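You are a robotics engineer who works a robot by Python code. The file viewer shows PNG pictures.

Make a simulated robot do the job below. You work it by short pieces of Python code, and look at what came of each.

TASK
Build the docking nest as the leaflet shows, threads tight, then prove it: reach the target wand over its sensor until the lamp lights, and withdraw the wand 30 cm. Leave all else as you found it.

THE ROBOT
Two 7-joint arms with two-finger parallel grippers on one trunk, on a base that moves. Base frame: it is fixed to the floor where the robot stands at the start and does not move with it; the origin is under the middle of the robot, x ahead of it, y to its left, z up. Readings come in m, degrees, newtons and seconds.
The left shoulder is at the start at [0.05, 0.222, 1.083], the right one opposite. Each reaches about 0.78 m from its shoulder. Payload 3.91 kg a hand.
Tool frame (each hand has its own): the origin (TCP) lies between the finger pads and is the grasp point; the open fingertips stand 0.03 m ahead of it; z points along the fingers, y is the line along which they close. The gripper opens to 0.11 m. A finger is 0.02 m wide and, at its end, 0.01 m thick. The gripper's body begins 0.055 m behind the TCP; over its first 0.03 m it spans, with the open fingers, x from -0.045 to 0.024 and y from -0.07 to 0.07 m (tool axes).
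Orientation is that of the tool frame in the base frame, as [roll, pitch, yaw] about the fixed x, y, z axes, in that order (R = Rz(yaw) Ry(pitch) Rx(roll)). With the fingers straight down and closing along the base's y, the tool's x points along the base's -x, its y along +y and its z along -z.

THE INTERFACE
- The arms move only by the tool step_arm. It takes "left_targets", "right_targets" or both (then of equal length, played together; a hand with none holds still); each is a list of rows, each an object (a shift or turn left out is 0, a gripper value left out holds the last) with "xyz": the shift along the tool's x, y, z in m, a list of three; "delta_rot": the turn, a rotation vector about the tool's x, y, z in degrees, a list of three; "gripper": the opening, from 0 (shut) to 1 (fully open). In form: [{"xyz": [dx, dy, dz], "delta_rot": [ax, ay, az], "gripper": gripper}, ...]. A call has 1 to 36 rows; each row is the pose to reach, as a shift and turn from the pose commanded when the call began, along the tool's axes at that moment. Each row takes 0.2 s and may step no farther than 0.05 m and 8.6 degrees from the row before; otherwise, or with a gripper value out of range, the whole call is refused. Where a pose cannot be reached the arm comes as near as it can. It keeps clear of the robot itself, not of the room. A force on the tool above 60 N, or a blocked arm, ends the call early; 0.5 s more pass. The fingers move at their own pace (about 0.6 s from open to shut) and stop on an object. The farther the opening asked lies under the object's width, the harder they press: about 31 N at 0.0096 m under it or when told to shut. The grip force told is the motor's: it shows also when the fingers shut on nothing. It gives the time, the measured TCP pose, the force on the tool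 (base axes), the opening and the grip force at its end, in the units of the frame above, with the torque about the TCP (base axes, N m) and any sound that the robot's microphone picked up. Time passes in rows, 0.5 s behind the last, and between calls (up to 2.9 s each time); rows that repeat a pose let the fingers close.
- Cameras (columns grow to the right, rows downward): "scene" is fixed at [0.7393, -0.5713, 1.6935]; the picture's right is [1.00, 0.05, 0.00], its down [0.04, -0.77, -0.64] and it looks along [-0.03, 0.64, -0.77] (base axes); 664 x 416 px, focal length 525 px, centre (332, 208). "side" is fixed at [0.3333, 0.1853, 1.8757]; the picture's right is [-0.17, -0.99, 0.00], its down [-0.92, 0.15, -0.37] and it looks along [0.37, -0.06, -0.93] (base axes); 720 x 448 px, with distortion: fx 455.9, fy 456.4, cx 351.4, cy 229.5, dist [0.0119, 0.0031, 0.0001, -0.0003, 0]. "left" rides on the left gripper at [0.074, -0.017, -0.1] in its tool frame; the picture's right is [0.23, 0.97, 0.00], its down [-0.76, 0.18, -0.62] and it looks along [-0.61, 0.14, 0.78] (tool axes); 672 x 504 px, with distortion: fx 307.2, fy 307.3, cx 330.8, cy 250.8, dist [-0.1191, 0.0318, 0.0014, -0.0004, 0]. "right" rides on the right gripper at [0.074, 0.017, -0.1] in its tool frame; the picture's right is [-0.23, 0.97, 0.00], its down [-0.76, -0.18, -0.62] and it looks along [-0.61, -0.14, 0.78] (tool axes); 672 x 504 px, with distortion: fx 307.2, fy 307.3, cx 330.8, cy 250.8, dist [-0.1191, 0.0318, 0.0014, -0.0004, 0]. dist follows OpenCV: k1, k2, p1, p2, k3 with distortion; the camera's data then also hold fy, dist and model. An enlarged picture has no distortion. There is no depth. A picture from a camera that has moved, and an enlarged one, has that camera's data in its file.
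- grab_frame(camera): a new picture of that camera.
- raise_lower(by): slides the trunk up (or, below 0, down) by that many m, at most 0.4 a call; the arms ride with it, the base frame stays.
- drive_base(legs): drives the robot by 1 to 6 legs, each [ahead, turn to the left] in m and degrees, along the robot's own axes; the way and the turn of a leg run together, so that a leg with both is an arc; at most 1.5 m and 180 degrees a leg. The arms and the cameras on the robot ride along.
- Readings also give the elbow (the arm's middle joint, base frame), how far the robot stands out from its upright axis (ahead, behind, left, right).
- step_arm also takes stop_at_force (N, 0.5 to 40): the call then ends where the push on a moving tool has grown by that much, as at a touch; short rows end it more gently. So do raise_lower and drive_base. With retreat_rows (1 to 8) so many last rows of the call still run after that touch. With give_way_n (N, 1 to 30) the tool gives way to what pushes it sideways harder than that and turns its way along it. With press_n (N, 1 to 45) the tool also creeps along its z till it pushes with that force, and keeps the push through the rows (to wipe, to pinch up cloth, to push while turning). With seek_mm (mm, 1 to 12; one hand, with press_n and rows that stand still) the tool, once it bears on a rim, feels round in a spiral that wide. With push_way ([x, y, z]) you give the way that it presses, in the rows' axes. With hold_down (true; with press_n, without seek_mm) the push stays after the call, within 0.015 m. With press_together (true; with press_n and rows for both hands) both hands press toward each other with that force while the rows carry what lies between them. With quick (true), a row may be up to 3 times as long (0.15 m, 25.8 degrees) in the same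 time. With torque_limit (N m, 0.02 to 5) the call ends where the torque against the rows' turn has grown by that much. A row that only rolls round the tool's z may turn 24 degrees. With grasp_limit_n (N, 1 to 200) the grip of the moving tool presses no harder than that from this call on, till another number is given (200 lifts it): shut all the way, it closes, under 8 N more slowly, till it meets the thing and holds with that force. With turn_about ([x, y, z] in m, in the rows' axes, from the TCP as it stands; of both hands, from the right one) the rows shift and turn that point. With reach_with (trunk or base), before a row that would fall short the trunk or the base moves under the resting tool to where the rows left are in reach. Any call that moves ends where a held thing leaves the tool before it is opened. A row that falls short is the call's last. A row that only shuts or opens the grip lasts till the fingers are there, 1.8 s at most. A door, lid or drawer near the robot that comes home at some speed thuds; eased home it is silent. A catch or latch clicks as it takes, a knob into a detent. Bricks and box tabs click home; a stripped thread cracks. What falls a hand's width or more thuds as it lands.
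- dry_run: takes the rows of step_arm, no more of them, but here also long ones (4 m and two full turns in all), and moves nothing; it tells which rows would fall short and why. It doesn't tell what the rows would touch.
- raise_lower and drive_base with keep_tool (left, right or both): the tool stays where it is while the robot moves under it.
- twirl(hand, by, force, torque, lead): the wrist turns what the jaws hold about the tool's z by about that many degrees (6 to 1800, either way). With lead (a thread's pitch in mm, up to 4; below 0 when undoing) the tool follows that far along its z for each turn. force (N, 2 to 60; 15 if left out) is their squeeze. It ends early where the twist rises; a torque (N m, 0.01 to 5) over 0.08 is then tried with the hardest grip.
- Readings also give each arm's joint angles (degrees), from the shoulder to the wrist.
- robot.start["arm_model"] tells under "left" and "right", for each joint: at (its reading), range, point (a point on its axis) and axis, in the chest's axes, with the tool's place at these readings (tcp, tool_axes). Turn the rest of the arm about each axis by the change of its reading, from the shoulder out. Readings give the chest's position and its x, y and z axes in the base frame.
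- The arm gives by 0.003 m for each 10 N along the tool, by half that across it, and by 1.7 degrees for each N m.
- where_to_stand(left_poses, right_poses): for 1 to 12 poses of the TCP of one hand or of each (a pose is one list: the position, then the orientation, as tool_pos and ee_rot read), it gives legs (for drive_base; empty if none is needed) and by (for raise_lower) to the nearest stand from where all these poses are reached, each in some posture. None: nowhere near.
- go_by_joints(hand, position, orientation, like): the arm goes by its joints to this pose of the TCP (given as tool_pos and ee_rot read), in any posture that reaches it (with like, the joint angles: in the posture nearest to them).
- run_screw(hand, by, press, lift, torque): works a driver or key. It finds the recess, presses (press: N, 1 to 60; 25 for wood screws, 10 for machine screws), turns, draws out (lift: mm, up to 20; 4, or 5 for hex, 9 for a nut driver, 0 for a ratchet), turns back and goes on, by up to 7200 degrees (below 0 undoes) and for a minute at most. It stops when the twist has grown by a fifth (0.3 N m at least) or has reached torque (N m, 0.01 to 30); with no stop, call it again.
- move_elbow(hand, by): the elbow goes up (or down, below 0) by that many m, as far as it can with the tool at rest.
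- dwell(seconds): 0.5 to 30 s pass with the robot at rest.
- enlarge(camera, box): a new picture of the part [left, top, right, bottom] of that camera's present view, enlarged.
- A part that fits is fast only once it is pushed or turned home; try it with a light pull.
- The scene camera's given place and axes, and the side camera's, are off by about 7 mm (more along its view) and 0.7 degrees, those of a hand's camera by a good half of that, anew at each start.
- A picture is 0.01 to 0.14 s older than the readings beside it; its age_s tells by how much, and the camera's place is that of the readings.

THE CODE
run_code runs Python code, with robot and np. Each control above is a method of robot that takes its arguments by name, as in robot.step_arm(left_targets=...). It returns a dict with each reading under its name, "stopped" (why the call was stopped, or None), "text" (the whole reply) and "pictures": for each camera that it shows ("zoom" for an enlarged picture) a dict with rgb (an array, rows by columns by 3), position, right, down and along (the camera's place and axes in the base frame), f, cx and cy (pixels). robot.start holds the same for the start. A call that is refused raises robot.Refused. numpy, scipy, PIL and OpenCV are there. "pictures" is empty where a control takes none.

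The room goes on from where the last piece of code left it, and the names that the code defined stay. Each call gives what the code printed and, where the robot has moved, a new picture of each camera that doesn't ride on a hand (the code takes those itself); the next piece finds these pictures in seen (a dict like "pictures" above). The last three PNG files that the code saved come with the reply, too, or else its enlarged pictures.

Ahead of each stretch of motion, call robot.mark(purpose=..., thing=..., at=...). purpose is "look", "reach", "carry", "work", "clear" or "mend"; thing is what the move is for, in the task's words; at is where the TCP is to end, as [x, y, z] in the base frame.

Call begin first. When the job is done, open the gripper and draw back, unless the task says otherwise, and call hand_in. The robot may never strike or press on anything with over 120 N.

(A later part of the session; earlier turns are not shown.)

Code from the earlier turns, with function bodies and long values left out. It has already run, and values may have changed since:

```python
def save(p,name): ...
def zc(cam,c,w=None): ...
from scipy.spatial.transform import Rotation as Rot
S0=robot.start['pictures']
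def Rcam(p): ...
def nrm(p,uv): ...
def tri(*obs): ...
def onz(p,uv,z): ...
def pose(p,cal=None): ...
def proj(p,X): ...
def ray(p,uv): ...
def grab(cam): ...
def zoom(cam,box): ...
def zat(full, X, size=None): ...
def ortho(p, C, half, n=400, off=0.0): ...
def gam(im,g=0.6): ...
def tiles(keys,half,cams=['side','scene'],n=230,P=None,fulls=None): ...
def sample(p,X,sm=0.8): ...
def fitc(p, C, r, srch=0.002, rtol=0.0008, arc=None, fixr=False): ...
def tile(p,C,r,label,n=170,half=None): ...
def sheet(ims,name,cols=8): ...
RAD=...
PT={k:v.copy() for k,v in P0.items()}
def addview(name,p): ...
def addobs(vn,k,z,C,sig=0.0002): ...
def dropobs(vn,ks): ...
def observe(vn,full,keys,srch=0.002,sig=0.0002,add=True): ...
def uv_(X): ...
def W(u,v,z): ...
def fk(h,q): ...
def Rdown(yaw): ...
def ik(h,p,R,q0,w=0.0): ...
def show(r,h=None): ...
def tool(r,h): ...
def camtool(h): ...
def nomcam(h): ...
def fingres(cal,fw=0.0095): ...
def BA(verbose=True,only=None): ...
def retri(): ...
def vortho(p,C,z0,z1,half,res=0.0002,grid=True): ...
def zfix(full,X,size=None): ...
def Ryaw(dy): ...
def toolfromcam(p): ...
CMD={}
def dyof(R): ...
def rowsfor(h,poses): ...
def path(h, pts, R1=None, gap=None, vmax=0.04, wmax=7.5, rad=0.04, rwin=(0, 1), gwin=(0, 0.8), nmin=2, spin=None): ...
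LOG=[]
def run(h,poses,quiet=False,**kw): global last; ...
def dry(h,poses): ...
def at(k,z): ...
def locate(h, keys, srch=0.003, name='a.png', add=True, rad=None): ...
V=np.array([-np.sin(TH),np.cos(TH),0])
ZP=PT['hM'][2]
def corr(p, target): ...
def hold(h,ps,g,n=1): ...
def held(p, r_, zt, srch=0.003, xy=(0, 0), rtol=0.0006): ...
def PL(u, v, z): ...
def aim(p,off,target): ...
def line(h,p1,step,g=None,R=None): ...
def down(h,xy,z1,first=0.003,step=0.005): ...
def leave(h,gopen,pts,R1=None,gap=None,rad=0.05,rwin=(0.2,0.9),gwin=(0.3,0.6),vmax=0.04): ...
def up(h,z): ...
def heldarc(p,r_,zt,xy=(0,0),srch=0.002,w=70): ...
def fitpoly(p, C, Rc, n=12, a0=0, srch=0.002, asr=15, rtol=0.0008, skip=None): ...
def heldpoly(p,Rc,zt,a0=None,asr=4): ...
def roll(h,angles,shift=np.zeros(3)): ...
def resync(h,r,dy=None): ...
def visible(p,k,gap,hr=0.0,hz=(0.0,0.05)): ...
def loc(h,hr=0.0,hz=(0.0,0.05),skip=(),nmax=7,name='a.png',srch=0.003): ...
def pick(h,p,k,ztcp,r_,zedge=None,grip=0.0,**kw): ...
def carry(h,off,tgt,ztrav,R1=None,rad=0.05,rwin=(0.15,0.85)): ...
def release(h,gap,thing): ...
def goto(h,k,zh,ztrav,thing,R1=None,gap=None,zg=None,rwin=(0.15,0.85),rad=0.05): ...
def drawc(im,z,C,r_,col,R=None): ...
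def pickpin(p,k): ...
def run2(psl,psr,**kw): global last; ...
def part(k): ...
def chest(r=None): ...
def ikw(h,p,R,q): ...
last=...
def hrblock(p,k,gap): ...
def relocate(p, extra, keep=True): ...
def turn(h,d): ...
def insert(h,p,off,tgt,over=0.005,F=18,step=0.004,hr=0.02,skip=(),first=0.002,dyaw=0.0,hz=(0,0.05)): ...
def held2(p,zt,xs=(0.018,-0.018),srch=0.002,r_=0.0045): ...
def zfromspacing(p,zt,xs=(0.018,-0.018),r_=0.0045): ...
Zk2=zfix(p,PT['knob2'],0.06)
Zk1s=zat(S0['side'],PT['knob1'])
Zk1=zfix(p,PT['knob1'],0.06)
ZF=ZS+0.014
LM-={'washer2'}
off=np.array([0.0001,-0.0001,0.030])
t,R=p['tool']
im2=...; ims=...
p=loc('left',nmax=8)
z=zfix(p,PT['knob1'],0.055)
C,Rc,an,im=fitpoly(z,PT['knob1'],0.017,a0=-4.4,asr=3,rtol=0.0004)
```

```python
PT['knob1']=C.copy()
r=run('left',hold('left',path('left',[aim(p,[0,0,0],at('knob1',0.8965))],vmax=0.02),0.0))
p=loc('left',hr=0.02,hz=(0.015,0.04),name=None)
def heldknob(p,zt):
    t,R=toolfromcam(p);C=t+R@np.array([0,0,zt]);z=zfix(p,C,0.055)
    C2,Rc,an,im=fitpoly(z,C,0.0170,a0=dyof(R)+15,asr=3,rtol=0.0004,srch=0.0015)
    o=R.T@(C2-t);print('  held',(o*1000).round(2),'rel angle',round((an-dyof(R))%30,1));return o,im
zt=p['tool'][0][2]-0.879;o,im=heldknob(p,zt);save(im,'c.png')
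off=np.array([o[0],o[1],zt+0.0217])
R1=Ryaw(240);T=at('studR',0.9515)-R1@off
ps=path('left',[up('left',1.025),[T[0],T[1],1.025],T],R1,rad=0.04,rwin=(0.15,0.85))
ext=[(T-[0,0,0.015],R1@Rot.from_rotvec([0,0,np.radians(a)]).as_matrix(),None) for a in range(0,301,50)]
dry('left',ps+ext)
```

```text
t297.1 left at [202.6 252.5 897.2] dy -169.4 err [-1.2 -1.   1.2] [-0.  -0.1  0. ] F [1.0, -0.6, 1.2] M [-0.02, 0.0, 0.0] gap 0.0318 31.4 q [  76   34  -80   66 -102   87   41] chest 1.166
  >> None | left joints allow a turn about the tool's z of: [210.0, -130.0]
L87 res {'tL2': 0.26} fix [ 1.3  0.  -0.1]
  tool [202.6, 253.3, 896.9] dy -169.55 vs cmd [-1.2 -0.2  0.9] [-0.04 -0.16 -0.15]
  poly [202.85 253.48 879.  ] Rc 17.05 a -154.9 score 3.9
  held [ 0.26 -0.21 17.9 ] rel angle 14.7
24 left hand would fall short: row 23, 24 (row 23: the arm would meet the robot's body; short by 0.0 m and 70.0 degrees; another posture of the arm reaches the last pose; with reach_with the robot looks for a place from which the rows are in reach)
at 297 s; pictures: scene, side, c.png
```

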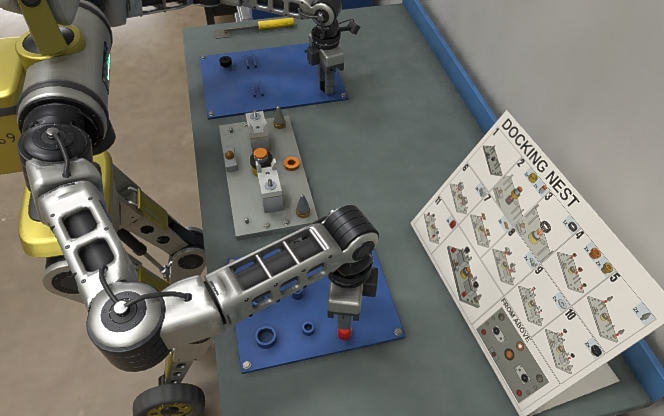

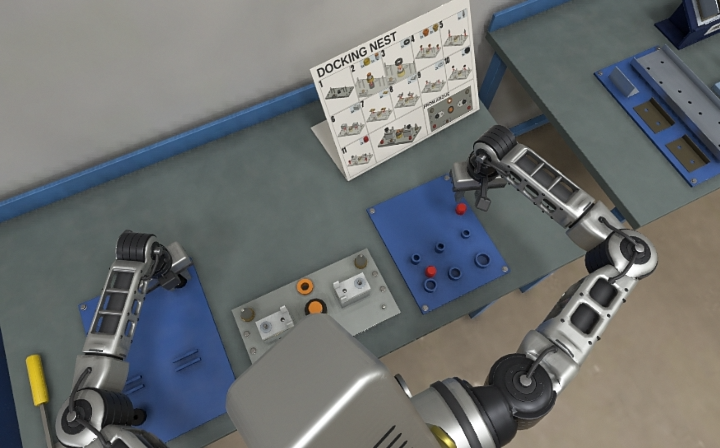

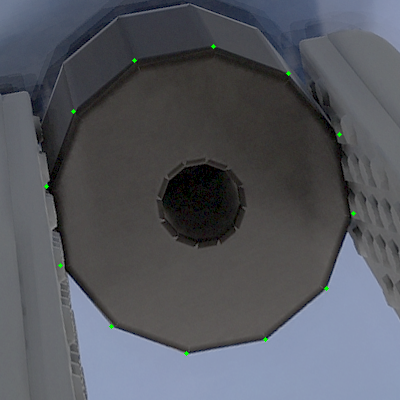

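```python
robot.mark(purpose='carry',thing='first thumb nut onto the right stud',at=at('studR',0.985).tolist())
r=run('left',ps)
LM|={'pinL','pinR'};PT['pinR']=W(0.00505,-0.0719,ZP+0.060);RAD['pinR']=0.0019
p=loc('left',hr=0.02,hz=(0.015,0.04),skip=('studR','pinL','studL'));o2,im=heldknob(p,zt);save(im,'c.png');save(p,'b.png')
t,R=p['tool'];print('bottom',uv_(t+R@off).round(2),uv_(PT['studR']).round(2))
print(robot.dry_run(left_targets=[{'xyz':[0,0,0.01],'delta_rot':[0,0,a]} for a in range(0,301,20)])['text'])
```

```text
t300.9 left at [   4.  -107.3  991.7] dy -120.0 err [-1.1  0.9  0.6] [-0.1 -0.1  0. ] F [-0.3, 0.4, 0.3] M [0.01, 0.02, -0.01] gap 0.0318 31.1 q [ 85  -6 -83  86 -95  97 151] chest 1.17
  >> None | left joints allow a turn about the tool's z of: [320.0, -20.0]
L88 res {'pinR': 0.12, 'tR1': 0.29} fix [ 0.4  0.5 -1. ]
  tool [4.7, -107.8, 991.2] dy -120.05 vs cmd [-0.4  0.4  0.1] [-0.02 -0.16 -0.05]
  poly [   4.7  -107.49  973.33] Rc 17.04 a -104.8 score 3.7
  held [ 0.25 -0.17 17.9 ] rel angle 15.2
bottom [   4.73 -107.48  951.63] [   5.07 -107.82  946.44]
every row is in reach
at 301 s; pictures: scene, side, a.png, c.png, b.png
```

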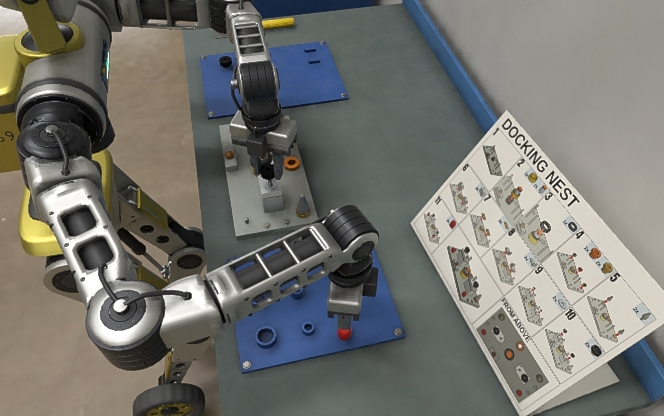

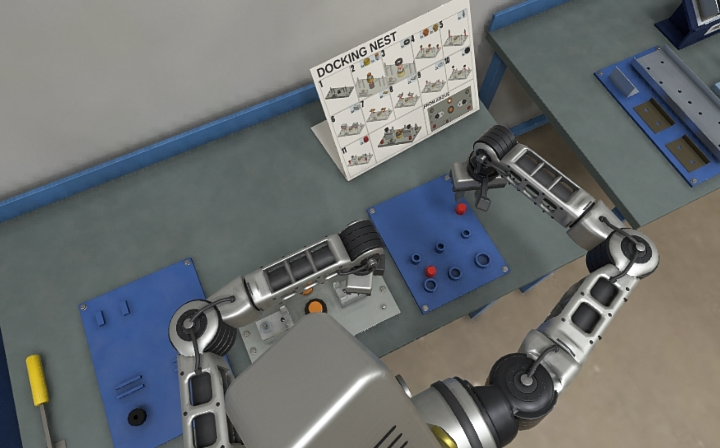

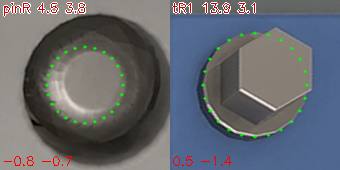

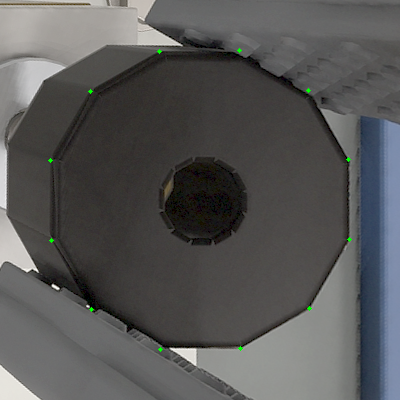

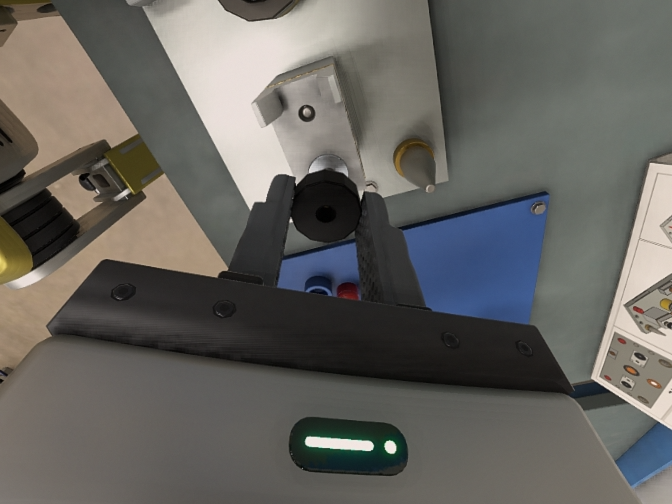

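```python
ZW=ZF+0.0025
r,p=insert('left',p,off,at('studR',ZW+0.002),over=0.0,F=4,hr=0.02,hz=(0.015,0.04),step=0.002,first=0.002,skip=('studR','pinL','studL'))
o2,im=heldknob(p,zt);save(im,'c.png');save(p,'b.png')
```

```text
t303.8 left at [   5.7 -108.5  973.5] dy -120.1 err [0.2 0.  2.2] [-0.1 -0.1 -0.1] F [-0.9, -0.6, 0.9] M [0.02, -0.02, 0.0] gap 0.0318 31.1 q [ 84  -6 -85  85 -97  95 151] chest 1.17
  >> stopped in row 10 (left hand): the force on the tool changed by as much as was asked; the commanded pose now lies on the row's line, as far along as the tool got | left joints allow a turn about the tool's z of: [320.0, -20.0] | stopped in row 10 (left hand): the force on the tool changed by as much as was asked; the commanded pose now lies on the row's line, as far along as the tool got
L89 res {'pinR': 0.05, 'tR1': 0.33} fix [ 0.7  1.1 -0.6]
  tool [5.1, -108.6, 973.5] dy -120.14 vs cmd [-0.4 -0.1  2.3] [-0.03 -0.14 -0.14]
  end at [   5.11 -108.34  933.95] want [   5.07 -107.82  931.78]
  poly [   5.08 -108.32  955.65] Rc 17.02 a -104.9 score 3.9
  held [ 0.27 -0.19 17.9 ] rel angle 15.2
at 304 s; pictures: scene, side, a.png, c.png, b.png
```

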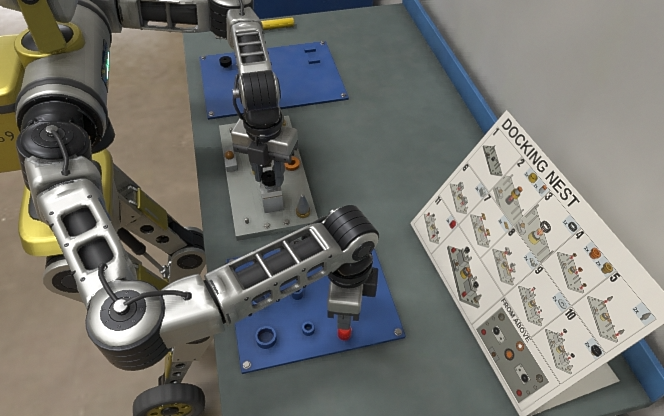

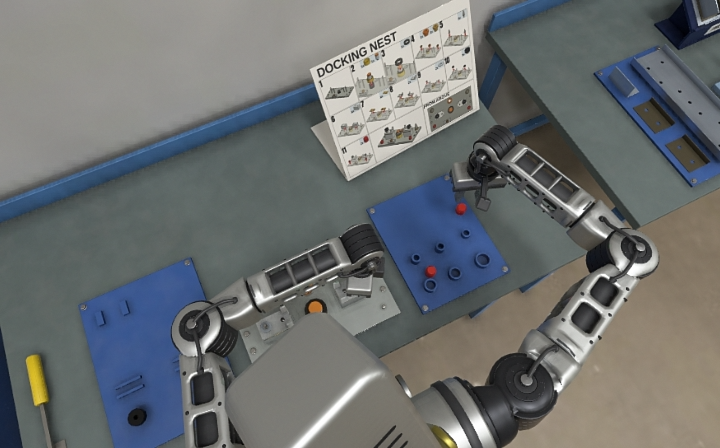

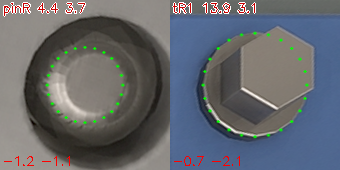

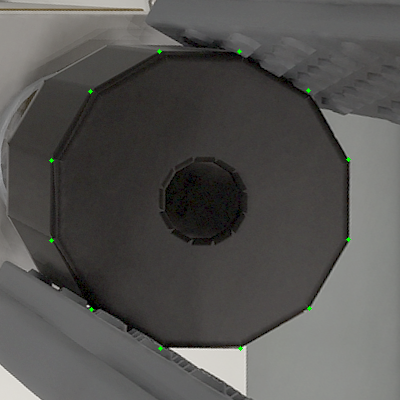

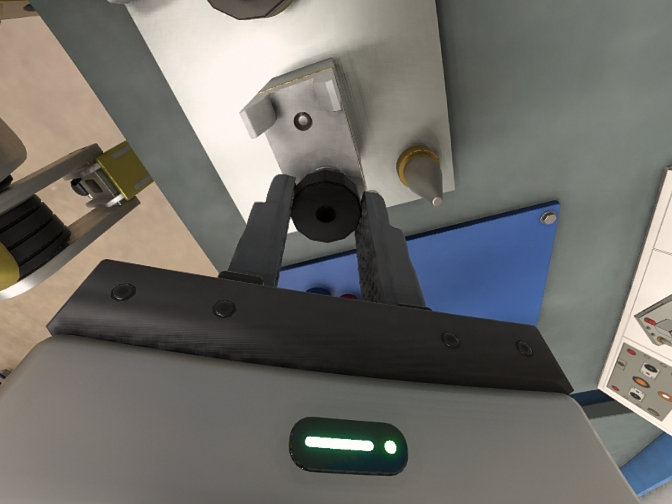

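```python
def stroke(h,total,shift=np.zeros(3),pre=None,step=23.5,**kw):
    # pure roll about the tool's z; pre = gripper value set first
    global last
    p0,R0,g0=CMD[h];s=(R0.T@shift).tolist();rows=[]
    if pre is not None:rows.append({'xyz':[0,0,0],'delta_rot':[0,0,0],'gripper':pre})
    if np.any(shift):rows.append({'xyz':s,'delta_rot':[0,0,0]})
    n=int(np.ceil((abs(total)-24)/step));A=np.sign(total)*np.r_[12+(abs(total)-24)*np.arange(n+1)/n,abs(total)]
    rows+=[{'xyz':s,'delta_rot':[0,0,float(a)]} for a in A]
    r=robot.step_arm(**{h+'_targets':rows},**kw);last=r;LOG.append(r)
    CMD[h]=[p0+shift,R0@Rot.from_rotvec([0,0,np.radians(total)]).as_matrix(),g0 if pre is None else pre]
    t,R=tool(r,h)
    print('t%.1f'%r['clock'],uv_(t).round(1),'dy %.1f'%dyof(R),'cmd %.1f'%dyof(CMD[h][1]),'F',r[h+'_force'],'M',r[h+'_moment'],'gap',r[h+'_finger_gap'],np.round(r[h+'_joint angles']),r['stopped'],[l for l in r['text'].split('\n') if 'heard' in l])
    return r
robot.mark(purpose='work',thing='first thumb nut: screw it down tight',at=at('studR',0.9695).tolist())
r=stroke('left',300,shift=0.0004*V,press_n=4,torque_limit=0.2)
p=loc('left',hr=0.02,hz=(0.015,0.04),skip=('studR','pinL','studL'));o2,im=heldknob(p,zt);save(im,'c.png');save(p,'b.png')
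t,R=p['tool'];print('bottom',uv_(t+R@off).round(2),ZW)
```

```text
t307.6 [   5.4 -109.2  970.8] dy -60.4 cmd -60.0 F [1.7, -1.6, 2.4] M [0.04, -0.03, 0.06] gap 0.0318 [  89.   -6.  -91.   85.  -91.   89. -149.] None []
  drop pinR 2.7
L90 res {'pegR': 0.3, 'bushO': 0.24, 'tR4': 0.25} fix [ 0.1  0.2 -0.2]
  tool [5.2, -108.0, 972.4] dy -60.32 vs cmd [-0.3  0.1 -0.7] [ 0.04 -0.15 -0.32]
  poly [   4.92 -107.82  954.46] Rc 17.04 a -45.1 score 3.7
  held [ 0.29 -0.2  17.9 ] rel angle 15.2
bottom [   4.98 -107.84  932.76] 0.9297841113907889
at 308 s; pictures: scene, side, a.png, c.png, b.png
```

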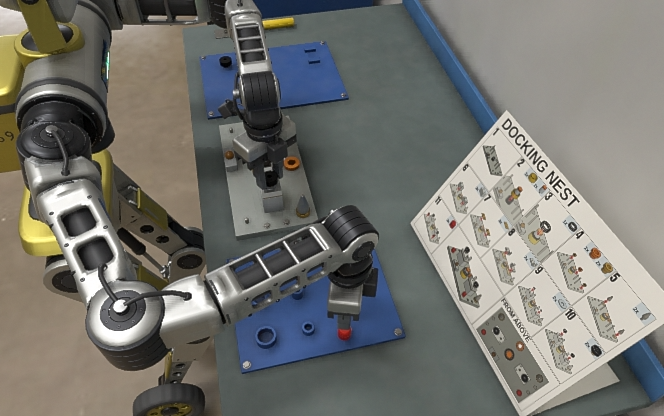

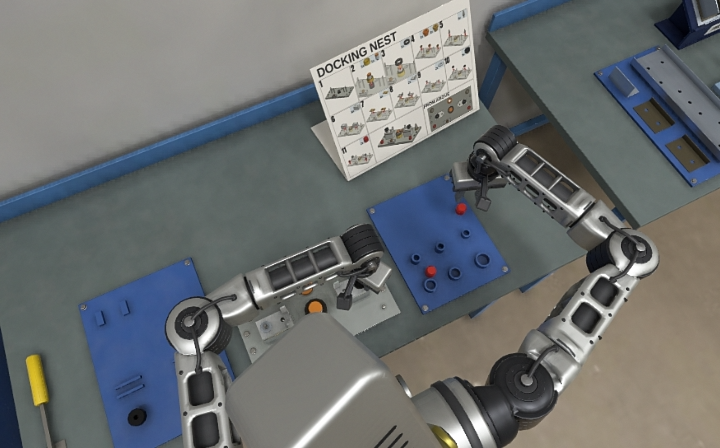

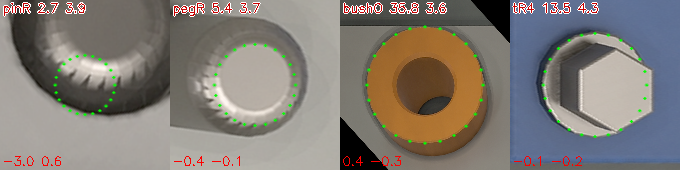

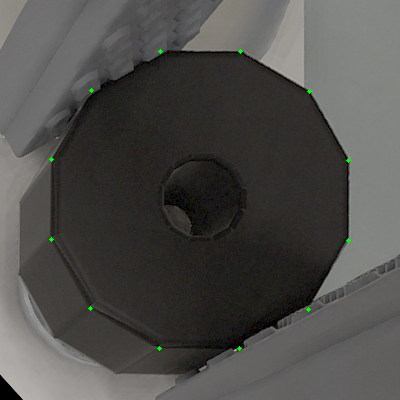

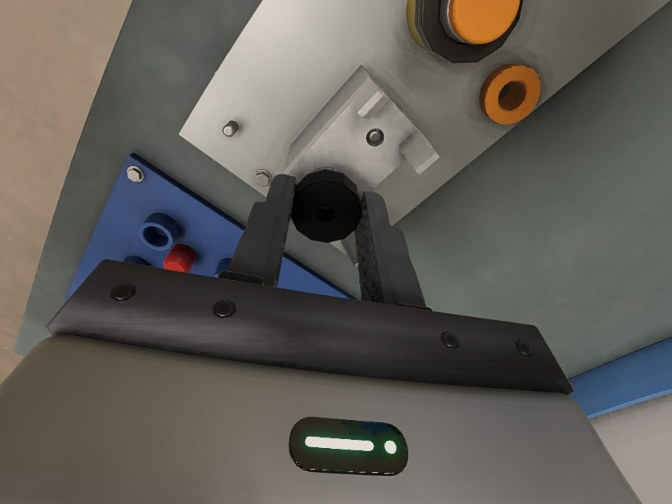

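```python
CMD['left'][0][2]=p['tool'][0][2]-0.0012
def knobz(p):
    # height of the nut's underside from where its top face appears (it is on the stud's axis)
    pass
for i in range(2):
    r=stroke('left',-300,pre=0.042/0.11)
    if r['stopped']:break
    r=stroke('left',300,pre=0.0,torque_limit=0.2)
    if r['stopped']:break
p=loc('left',hr=0.02,hz=(0.015,0.04),skip=('studR','pinL','studL','pinR'))
def knobheight(p,k,z0):
    z=zfix(p,at(k,z0),0.055);t,R=toolfromcam(p)
    C,Rc,an,im=fitpoly(z,at(k,z0),0.0170,a0=0,asr=15,rtol=0.0004,srch=0.0021)
    o,_=pose(p);d=C-o;s=((PT[k]-o)[:2]@d[:2])/(d[:2]@d[:2]);X=o+s*d
    print('  top edge z %.2f -> underside %.2f (washer top %.2f)'%(X[2]*1000,X[2]*1000-21.7,ZW*1000));return im
save(knobheight(p,'studR',0.9525),'c.png')
```

```text
t311.7 [   5.6 -107.9  971. ] dy -119.7 cmd -120.0 F [-0.5, 0.0, 0.7] M [0.01, 0.03, 0.0] gap 0.042 [ 88.  -6. -89.  85. -92.  91. 151.] None []
t315.8 [   5.2 -107.8  970.1] dy -59.8 cmd -60.0 F [-0.3, -0.8, -1.8] M [-0.04, 0.0, 0.01] gap 0.032 [  90.   -6.  -91.   85.  -90.   89. -149.] None []
t320.3 [   5.3 -108.6  970.7] dy -120.0 cmd -120.0 F [-0.2, -0.2, 0.6] M [-0.05, -0.01, 0.04] gap 0.042 [ 87.  -6. -88.  86. -93.  91. 151.] None []
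t324.4 [   5.4 -108.4  970.2] dy -60.0 cmd -60.0 F [1.5, 0.9, 0.0] M [-0.07, -0.05, -0.04] gap 0.032 [  90.   -6.  -91.   85.  -90.   89. -149.] None []
L91 res {'pegR': 0.24, 'bushO': 0.28, 'tR4': 0.31} fix [-1.5  0.3  0.4]
  tool [5.0, -107.1, 969.3] dy -59.98 vs cmd [-0.5  1.  -1.8] [-0.06  0.17  0.02]
  poly [   5.03 -107.79  952.5 ] Rc 17.01 a 15.0 score 3.6
  top edge z 952.42 -> underside 930.72 (washer top 929.78)
at 324 s; pictures: scene, side, a.png, c.png
```

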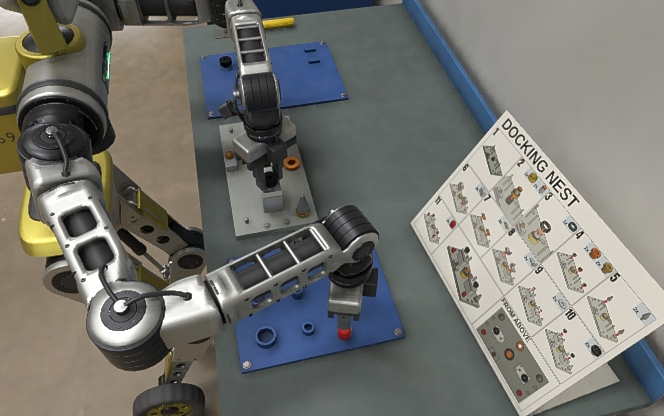

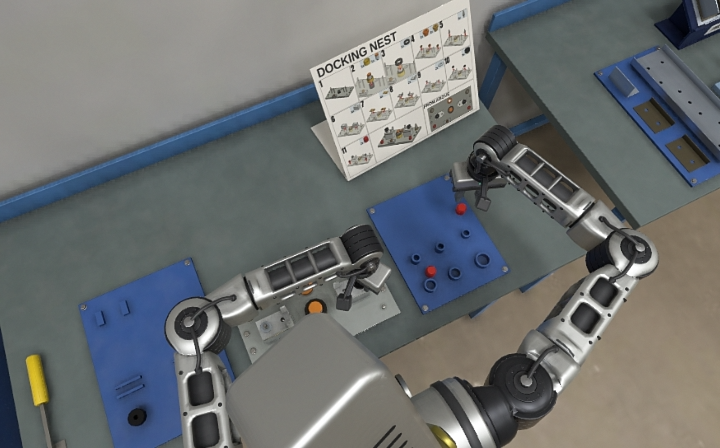

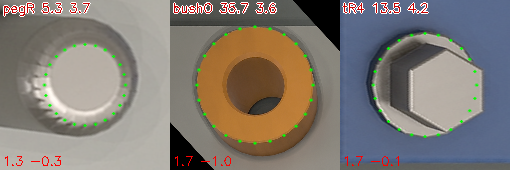

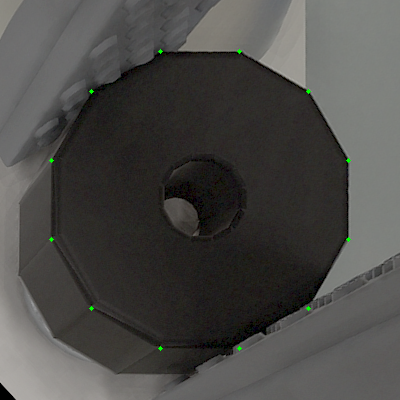

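```python
r=robot.twirl(hand='left',by=540,force=15,torque=0.5,lead=1.25);last=r
show(r,'left');resync('left',r);print(dyof(CMD['left'][1]),uv_(CMD['left'][0]))
p=loc('left',hr=0.02,hz=(0.015,0.04),skip=('studR','pinL','studL','pinR'));save(p,'b.png')
save(knobheight(p,'studR',0.9515),'c.png')
```

```text
{'stopped': None, 'clock': 368.7, 'left_tool_pos': [0.592, 0.1255, 0.9659], 'left_ee_rot': [180.0, 0.1, 135.6], 'left_force': [0.0, 0.7, 0.0], 'left_mean force': [0.09, -0.06, 0.11], 'left_moment': [-0.03, -0.01, -0.02], 'left_finger_gap': 0.0497, 'left_gripper_force': 0.0, 'left_joint angles': [90.6, -6.1, -92.6, 85.2, -89.3, 87.3, -149.4], 'left_elbow': [0.4972, 0.4002, 1.1679], 'chest position': [0.2159, 0.1389, 1.1674]}
  >> fingers rolled: 540.0 | strokes: 5
-60.48000000000003 [   5.05428657 -108.80355478  965.9       ]
L92 res {'pegR': 0.31, 'bushO': 0.22, 'tR4': 0.35} fix [0.1 1.  0.9]
  tool [5.0, -107.6, 966.4] dy -60.45 vs cmd [-0.   1.2  0.5] [-0.   -0.04  0.03]
  poly [   4.47 -107.28  951.5 ] Rc 16.86 a 4.7 score 4.5
  top edge z 950.24 -> underside 928.54 (washer top 929.78)
at 369 s; pictures: scene, side, a.png, b.png, c.png
```

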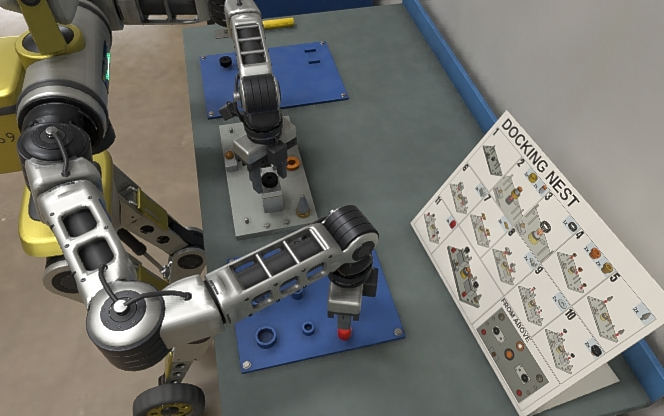

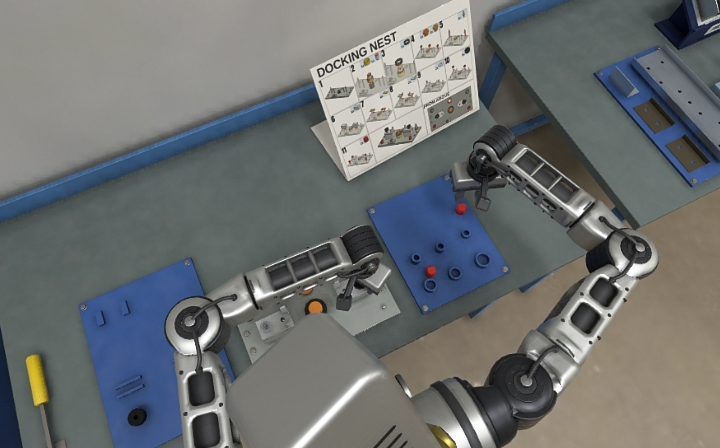

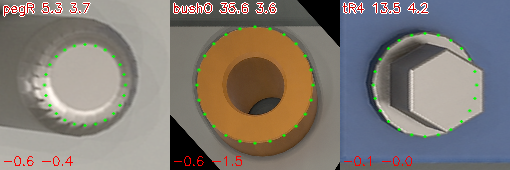

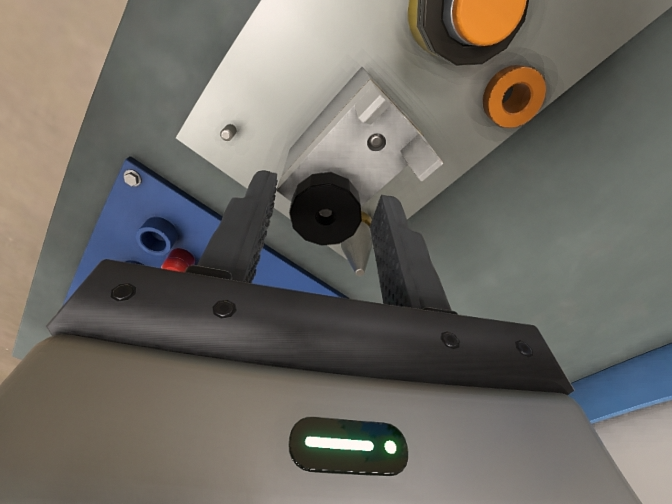

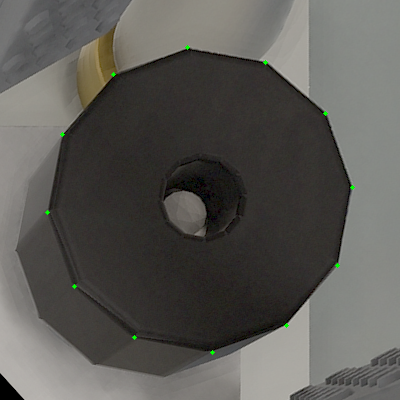

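```python
z=zoom('scene',[249,165,289,190]);save(gam(z['rgb'],0.7),'a.png')
save(gam(zfix(p,at('studR',0.935),0.06)['rgb'],0.6),'b.png')
z=zat(S0['scene'],at('studR',0.935))
save(np.hstack([vortho(z,PT['studR'],0.895,0.965,0.03,0.0001),vortho(zat(S0['scene'],at('studL',0.935)),PT['studL'],0.895,0.965,0.03,0.0001)]),'c.png')
z=zfix(p,at('pinR',ZF),0.03);C,r_,s=fitc(z,at('pinR',ZF),0.0045,0.001,0.0002);print(uv_(C),r_,uv_(PT['pinR']),uv_(pose(p)[0]))
```

```text
[  4.57500011 -71.83293174 927.28411139] 0.004416399637850194 [  5.05       -71.9        925.28411139] [ -44.35544008  -50.06085354 1070.54014329]
at 369 s; pictures: a.png, b.png, c.png
```

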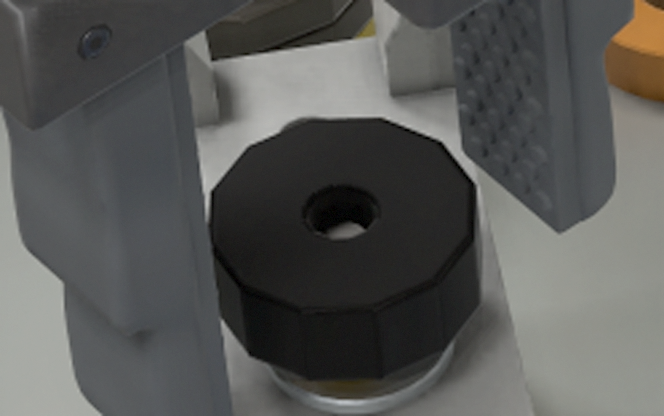

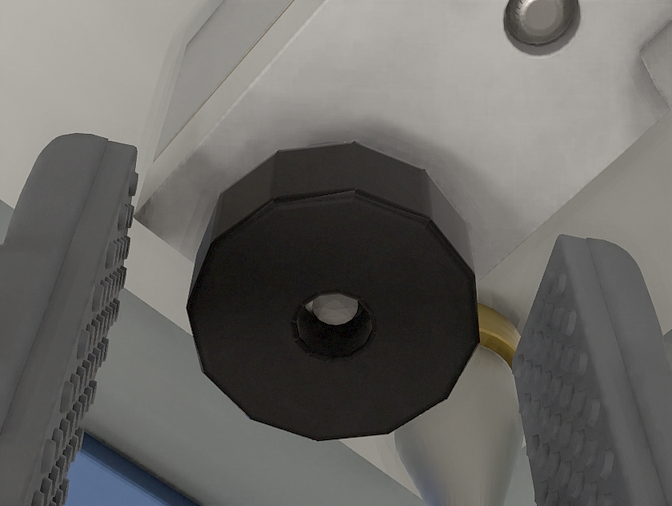

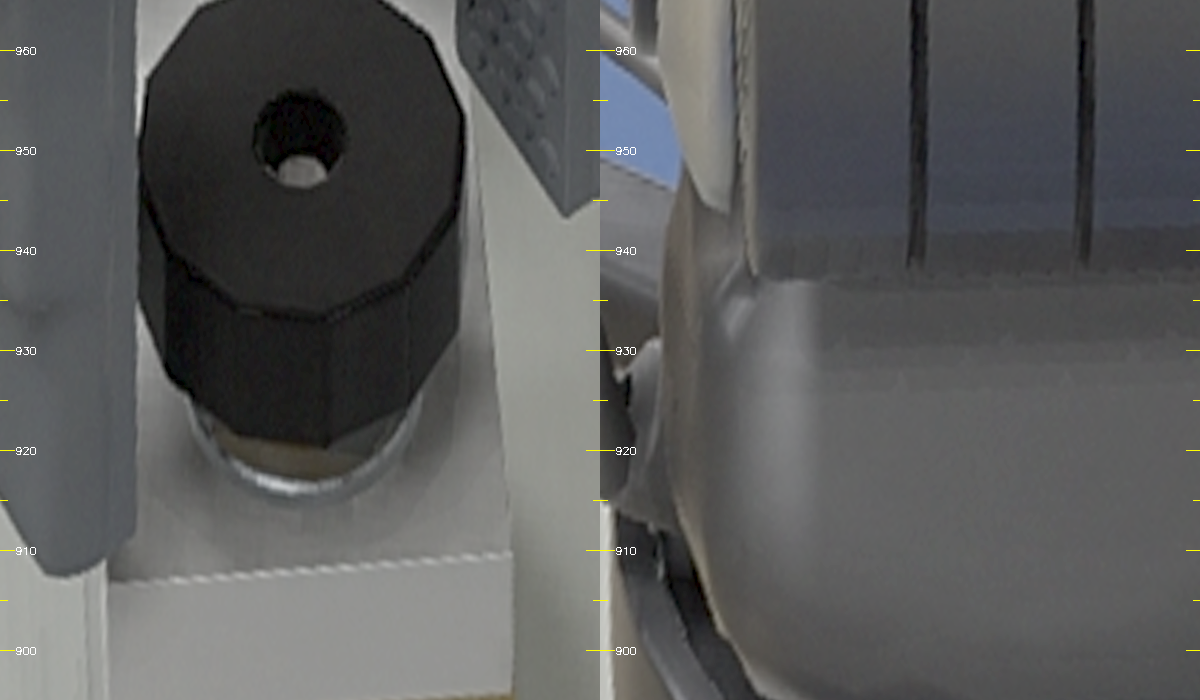

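```python
r=robot.twirl(hand='left',by=360,force=15,torque=0.5,lead=1.25);last=r
show(r,'left');resync('left',r);print(dyof(CMD['left'][1]),uv_(CMD['left'][0]))
p=loc('left',hr=0.02,hz=(0.015,0.04),skip=('studR','pinL','studL','pinR'));save(p,'b.png')
im=knobheight(p,'studR',0.9505)
z=zat(S0['scene'],at('studR',0.935));save(vortho(z,PT['studR'],0.895,0.965,0.03,0.0001),'c.png')
```

```text
{'stopped': 'it turns too hard, or the strokes slip, at about 0.44 N m', 'clock': 404.5, 'left_tool_pos': [0.592, 0.1252, 0.9657], 'left_ee_rot': [179.9, -0.3, -101.3], 'left_force': [0.2, 0.2, 1.0], 'left_mean force': [0.24, 0.01, -0.02], 'left_moment': [-0.02, -0.01, 0.02], 'left_finger_gap': 0.0509, 'left_gripper_force': 0.1, 'left_joint angles': [91.4, -6.1, -93.5, 85.1, -88.1, 86.3, -26.5], 'left_elbow': [0.4962, 0.4004, 1.1731], 'chest position': [0.2159, 0.1389, 1.1674]}
  >> fingers rolled: 219.0 | strokes: 4 | stopped: it turns too hard, or the strokes slip, at about 0.44 N m
62.620000000000005 [   4.97119279 -109.09181755  965.7       ]
L93 res {'pegR': 0.14, 'tP4': 0.24, 'tP3': 0.24} fix [-0.3 -0.3 -0.1]
  tool [4.5, -108.2, 966.4] dy 62.48 vs cmd [-0.5  0.9  0.7] [-0.36  0.05 -0.14]
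  poly [   4.81 -107.96  950.5 ] Rc 17.02 a 16.5 score 4.7
  top edge z 950.17 -> underside 928.47 (washer top 929.78)
at 405 s; pictures: scene, side, a.png, b.png, c.png
```

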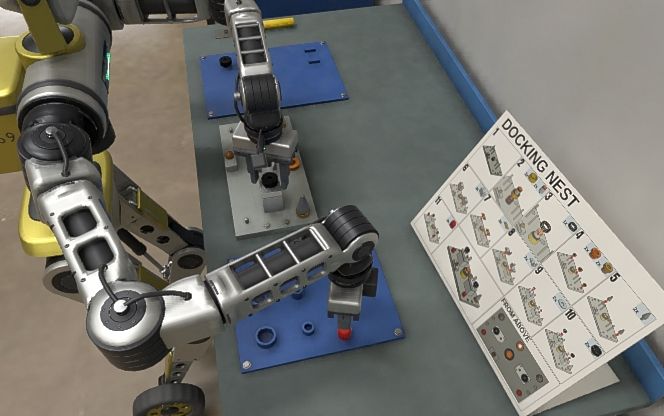

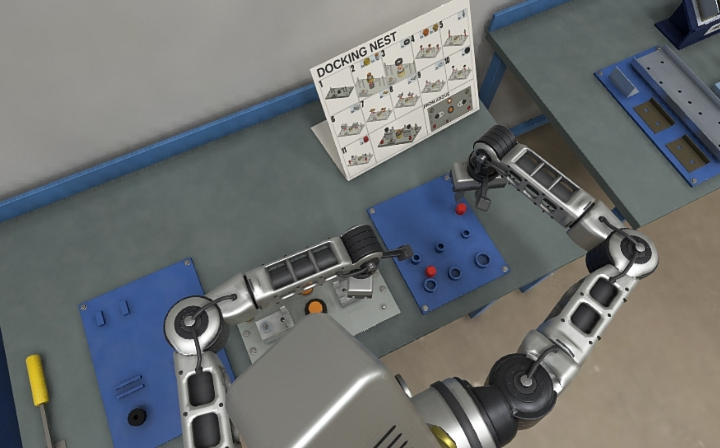

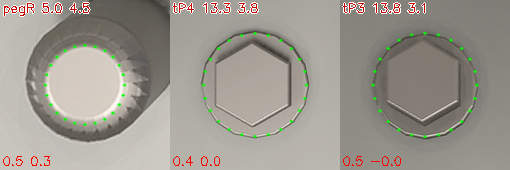

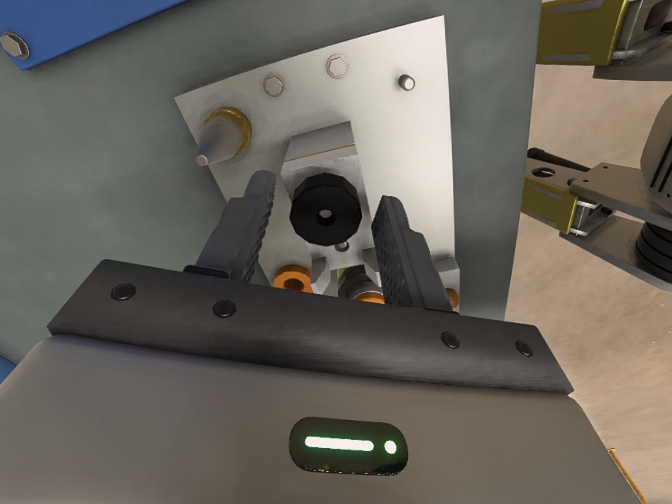

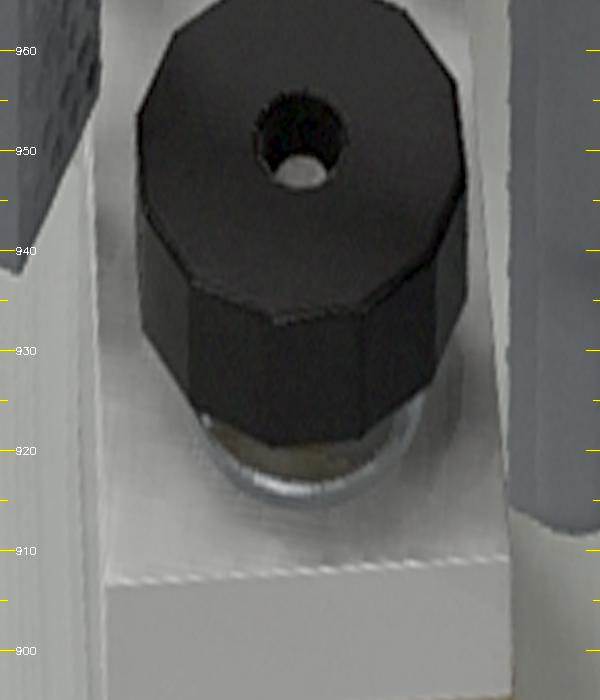

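```python
LM-={'studR'}
CMD['left'][0][2]=0.966
r=goto('left','knob2',0.928,1.015,'second thumb nut',Ryaw(179),gap=0.045,zg=0.897,rwin=(0.1,0.88))
p=loc('left',nmax=8)
z=zfix(p,PT['knob2'],0.055);C,Rc,an,im=fitpoly(z,PT['knob2'],0.017,a0=14,asr=3,rtol=0.0004);PT['knob2']=C.copy()
r=run('left',hold('left',path('left',[aim(p,[0,0,0],at('knob2',0.8965))],vmax=0.02),0.0))
p=loc('left',hr=0.02,hz=(0.015,0.04),name=None)
zt=p['tool'][0][2]-0.879;o,im=heldknob(p,zt);save(im,'c.png')
if np.abs(o[:2]).max()<0.002 and r['left_finger_gap']>0.028:
    off=np.array([o[0],o[1],zt+0.0217])
    R1=Ryaw(245);T=at('studL',0.9515)-R1@off
    ps=path('left',[up('left',1.02),[T[0],T[1],1.02],T],R1,rad=0.04,rwin=(0.15,0.85))
    tx=robot.dry_run(left_targets=rowsfor('left',ps))['text'];print(tx)
    if 'every row' in tx:
        robot.mark(purpose='carry',thing='second thumb nut onto the left stud',at=at('studL',0.9735).tolist())
        r=run('left',ps)
        p=loc('left',hr=0.02,hz=(0.015,0.04),skip=('studL','pinL','pinR'));o2,im=heldknob(p,zt);save(im,'c.png');save(p,'b.png')
        t,R=p['tool'];print('bottom',uv_(t+R@off).round(2),uv_(PT['studL']).round(2))
        print(robot.dry_run(left_targets=[{'xyz':[0,0,0.02],'delta_rot':[0,0,a]} for a in range(0,301,20)])['text'])
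```

```text
t409.2 left at [-35.2 416.4 927.5] dy 179.0 err [ 1.4  0.5 -0.5] [-0.3  0.   0. ] F [-0.1, -0.5, 0.2] M [0.0, 0.02, -0.01] gap 0.0447 0.0 q [  91   93 -102  120  -95   81   26] chest 1.1678
  >> None | left joints allow a turn about the tool's z of: [190.0, -140.0]
L94 res {'tL3': 0.33} fix [ 2.1 -0.5  0.2]
  tool [-36.5, 415.1, 926.7] dy 178.92 vs cmd [ 0.1 -0.8 -1.3] [-0.36 -0.03 -0.08]
  poly [-36.85 415.97 879.  ] Rc 16.97 a 13.9 score 4.9
t410.8 left at [-36.4 416.5 897. ] dy 179.0 err [ 0.6 -0.3 -0.8] [-0.3  0.   0. ] F [0.3, 0.0, 0.1] M [0.02, 0.0, 0.0] gap 0.0321 30.9 q [  88   91 -104  118  -98   75   26] chest 1.1678
  >> None | left joints allow a turn about the tool's z of: [190.0, -140.0]
L95 res {'tL3': 0.2} fix [ 0.7 -0.1 -0.2]
  tool [-37.2, 415.7, 896.7] dy 178.94 vs cmd [-0.2 -1.1 -1.1] [-0.27 -0.11 -0.06]
  poly [-37.3 415.8 879. ] Rc 16.96 a 193.6 score 4.0
  held [-0.11 -0.2  17.66] rel angle 14.7
every row is in reach
t414.4 left at [  5.6 108.4 989.7] dy -115.0 err [ 0.4  0.7 -1.2] [-0.1  0.1  0. ] F [-0.1, 0.0, 0.0] M [0.0, 0.01, 0.02] gap 0.0321 31.1 q [ 97  36 -94 119 -85  87 147] chest 1.1661
  >> None | left joints allow a turn about the tool's z of: [320.0, -20.0]
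L96 res {'tP1': 0.41, 'tP2': 0.3, 'pegL': 0.16} fix [-0.1 -0.3  0.2]
  tool [5.9, 108.2, 990.9] dy -114.99 vs cmd [0.6 0.4 0.1] [-0.08  0.16  0.01]
  poly [  5.59 108.22 973.28] Rc 16.99 a -100.4 score 4.0
  held [-0.05 -0.25 17.67] rel angle 14.6
bottom [  5.54 108.13 951.58] [  5.06 107.73 946.44]
every row is in reach
at 414 s; pictures: scene, side, a.png, c.png, b.png
```

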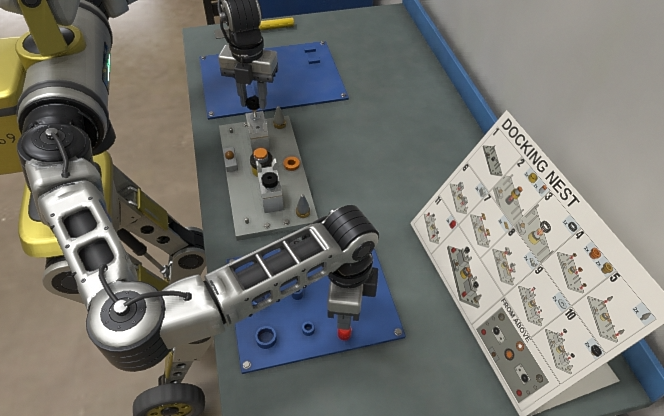

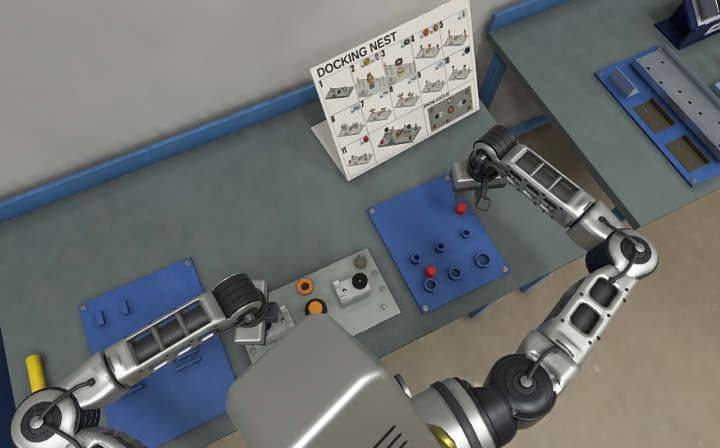

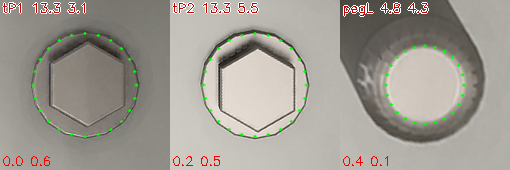

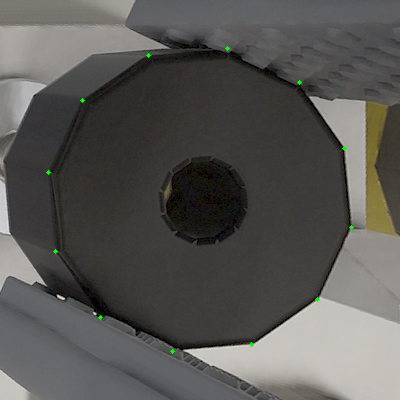

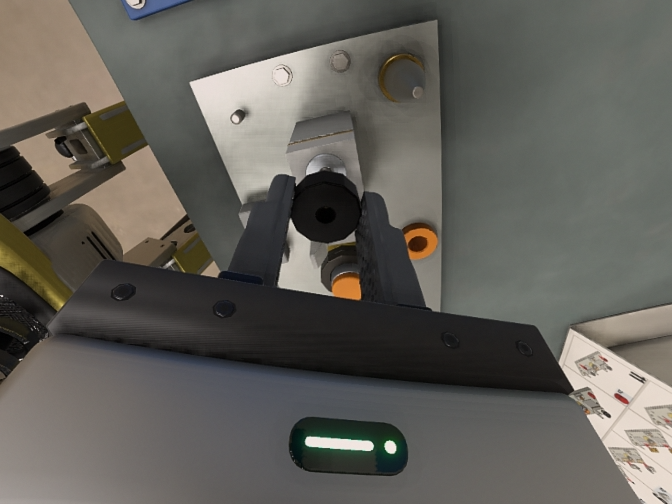

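```python
sk=('studL','pinL','pinR')
r,p=insert('left',p,off,at('studL',ZW+0.001),over=0.0,F=4,hr=0.02,hz=(0.015,0.04),step=0.002,first=0.002,skip=sk)
if r['stopped'] and p['end'][2]<0.936:
    robot.mark(purpose='work',thing='second thumb nut: screw it down tight',at=at('studL',0.967).tolist())
    d=PT['studL']-p['tool'][0];d[2]=0;print(d)
    r=stroke('left',300,shift=d*0.7,press_n=4,torque_limit=0.2)
    p=loc('left',hr=0.02,hz=(0.015,0.04),skip=sk);im=knobheight(p,'studL',0.9545)
    CMD['left'][0][2]=p['tool'][0][2]-0.0012
    if not r['stopped']:
        for i in range(3):
            r=stroke('left',-300,pre=0.042/0.11,shift=np.array([0,0,-0.0007]) if i else np.zeros(3))
            if r['stopped']:break
            r=stroke('left',300,pre=0.0,torque_limit=0.2)
            if r['stopped']:break
        p=loc('left',hr=0.02,hz=(0.015,0.04),skip=sk);im=knobheight(p,'studL',0.9515)
    save(im,'c.png');save(p,'b.png')
```

```text
t417.2 left at [  4.3 108.5 973.4] dy -115.0 err [-0.5  1.2  3.3] [-0.1  0.   0. ] F [0.8, -0.5, 0.4] M [-0.01, -0.05, -0.02] gap 0.0321 31.0 q [ 95  36 -96 119 -88  86 148] chest 1.166
  >> stopped in row 11 (left hand): the force on the tool changed by as much as was asked; the commanded pose now lies on the row's line, as far along as the tool got | left joints allow a turn about the tool's z of: [320.0, -20.0] | stopped in row 11 (left hand): the force on the tool changed by as much as was asked; the commanded pose now lies on the row's line, as far along as the tool got
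L97 res {'tP1': 0.33, 'tP2': 0.28, 'pegL': 0.08} fix [ 1.7  0.8 -0.1]
  tool [5.1, 108.0, 973.8] dy -115.17 vs cmd [0.3 0.7 3.7] [-0.    0.02 -0.17]
  end at [  4.83 108.03 934.44] want [  5.06 107.73 930.78]
[ 0.00007484 -0.00030835  0.        ]
t421.0 [  4.3 107.3 972.2] dy -55.2 cmd -55.0 F [0.0, -0.6, 3.2] M [0.12, 0.0, 0.05] gap 0.0321 [  89.   36.  -90.  119.  -91.   90. -153.] None []
L98 res {'pegL': 0.13, 'tP2': 0.17, 'tP1': 0.64, 'tL2': 0.08} fix [-0.1  1.1  0.5]
  tool [4.7, 108.3, 972.9] dy -55.22 vs cmd [-0.1  1.2 -0.7] [ 0.03  0.03 -0.22]
  poly [  4.78 107.81 954.5 ] Rc 17.08 a -10.3 score 4.0
  top edge z 954.08 -> underside 932.38 (washer top 929.78)
t424.7 [  3.6 107.  970.5] dy -114.8 cmd -115.0 F [0.3, -0.2, 0.3] M [0.01, -0.03, -0.01] gap 0.0421 [ 88.  36. -89. 119. -91.  91. 148.] None []
t428.4 [  5.2 107.  970.5] dy -54.8 cmd -55.0 F [-1.2, -1.2, -0.1] M [0.08, 0.06, 0.04] gap 0.0321 [  88.   36.  -89.  119.  -92.   90. -152.] None []
t432.2 [  5.4 107.2 970.9] dy -115.2 cmd -115.0 F [0.1, 1.0, -0.1] M [-0.04, 0.0, -0.02] gap 0.0422 [ 87.  36. -88. 119. -92.  91. 147.] None []
t436.4 [  4.6 106.9 969.1] dy -54.9 cmd -55.0 F [0.1, -2.1, -0.6] M [0.24, -0.06, 0.0] gap 0.0322 [  89.   36.  -89.  119.  -91.   90. -152.] None []
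t440.9 [  4.8 107.1 969. ] dy -115.0 cmd -115.0 F [0.4, 1.2, 0.2] M [0.01, 0.04, 0.01] gap 0.0419 [ 87.  36. -88. 119. -92.  91. 147.] None []
t445.0 [  4.4 109.1 968.9] dy -55.1 cmd -55.0 F [-0.2, -1.2, -2.9] M [0.2, -0.02, -0.07] gap 0.0319 [  87.   36.  -89.  119.  -92.   90. -153.] None []
L99 res {'pegL': 0.1, 'tP2': 0.34, 'tP1': 0.41, 'tL2': 0.07} fix [0.2 1.4 0.1]
  tool [5.2, 108.1, 968.6] dy -55.14 vs cmd [ 0.4  1.  -1.7] [ 0.04  0.16 -0.14]
  poly [  5.   107.93 951.5 ] Rc 17.00 a -10.0 score 4.0
  top edge z 951.20 -> underside 929.50 (washer top 929.78)
at 445 s; pictures: scene, side, a.png, c.png, b.png
```

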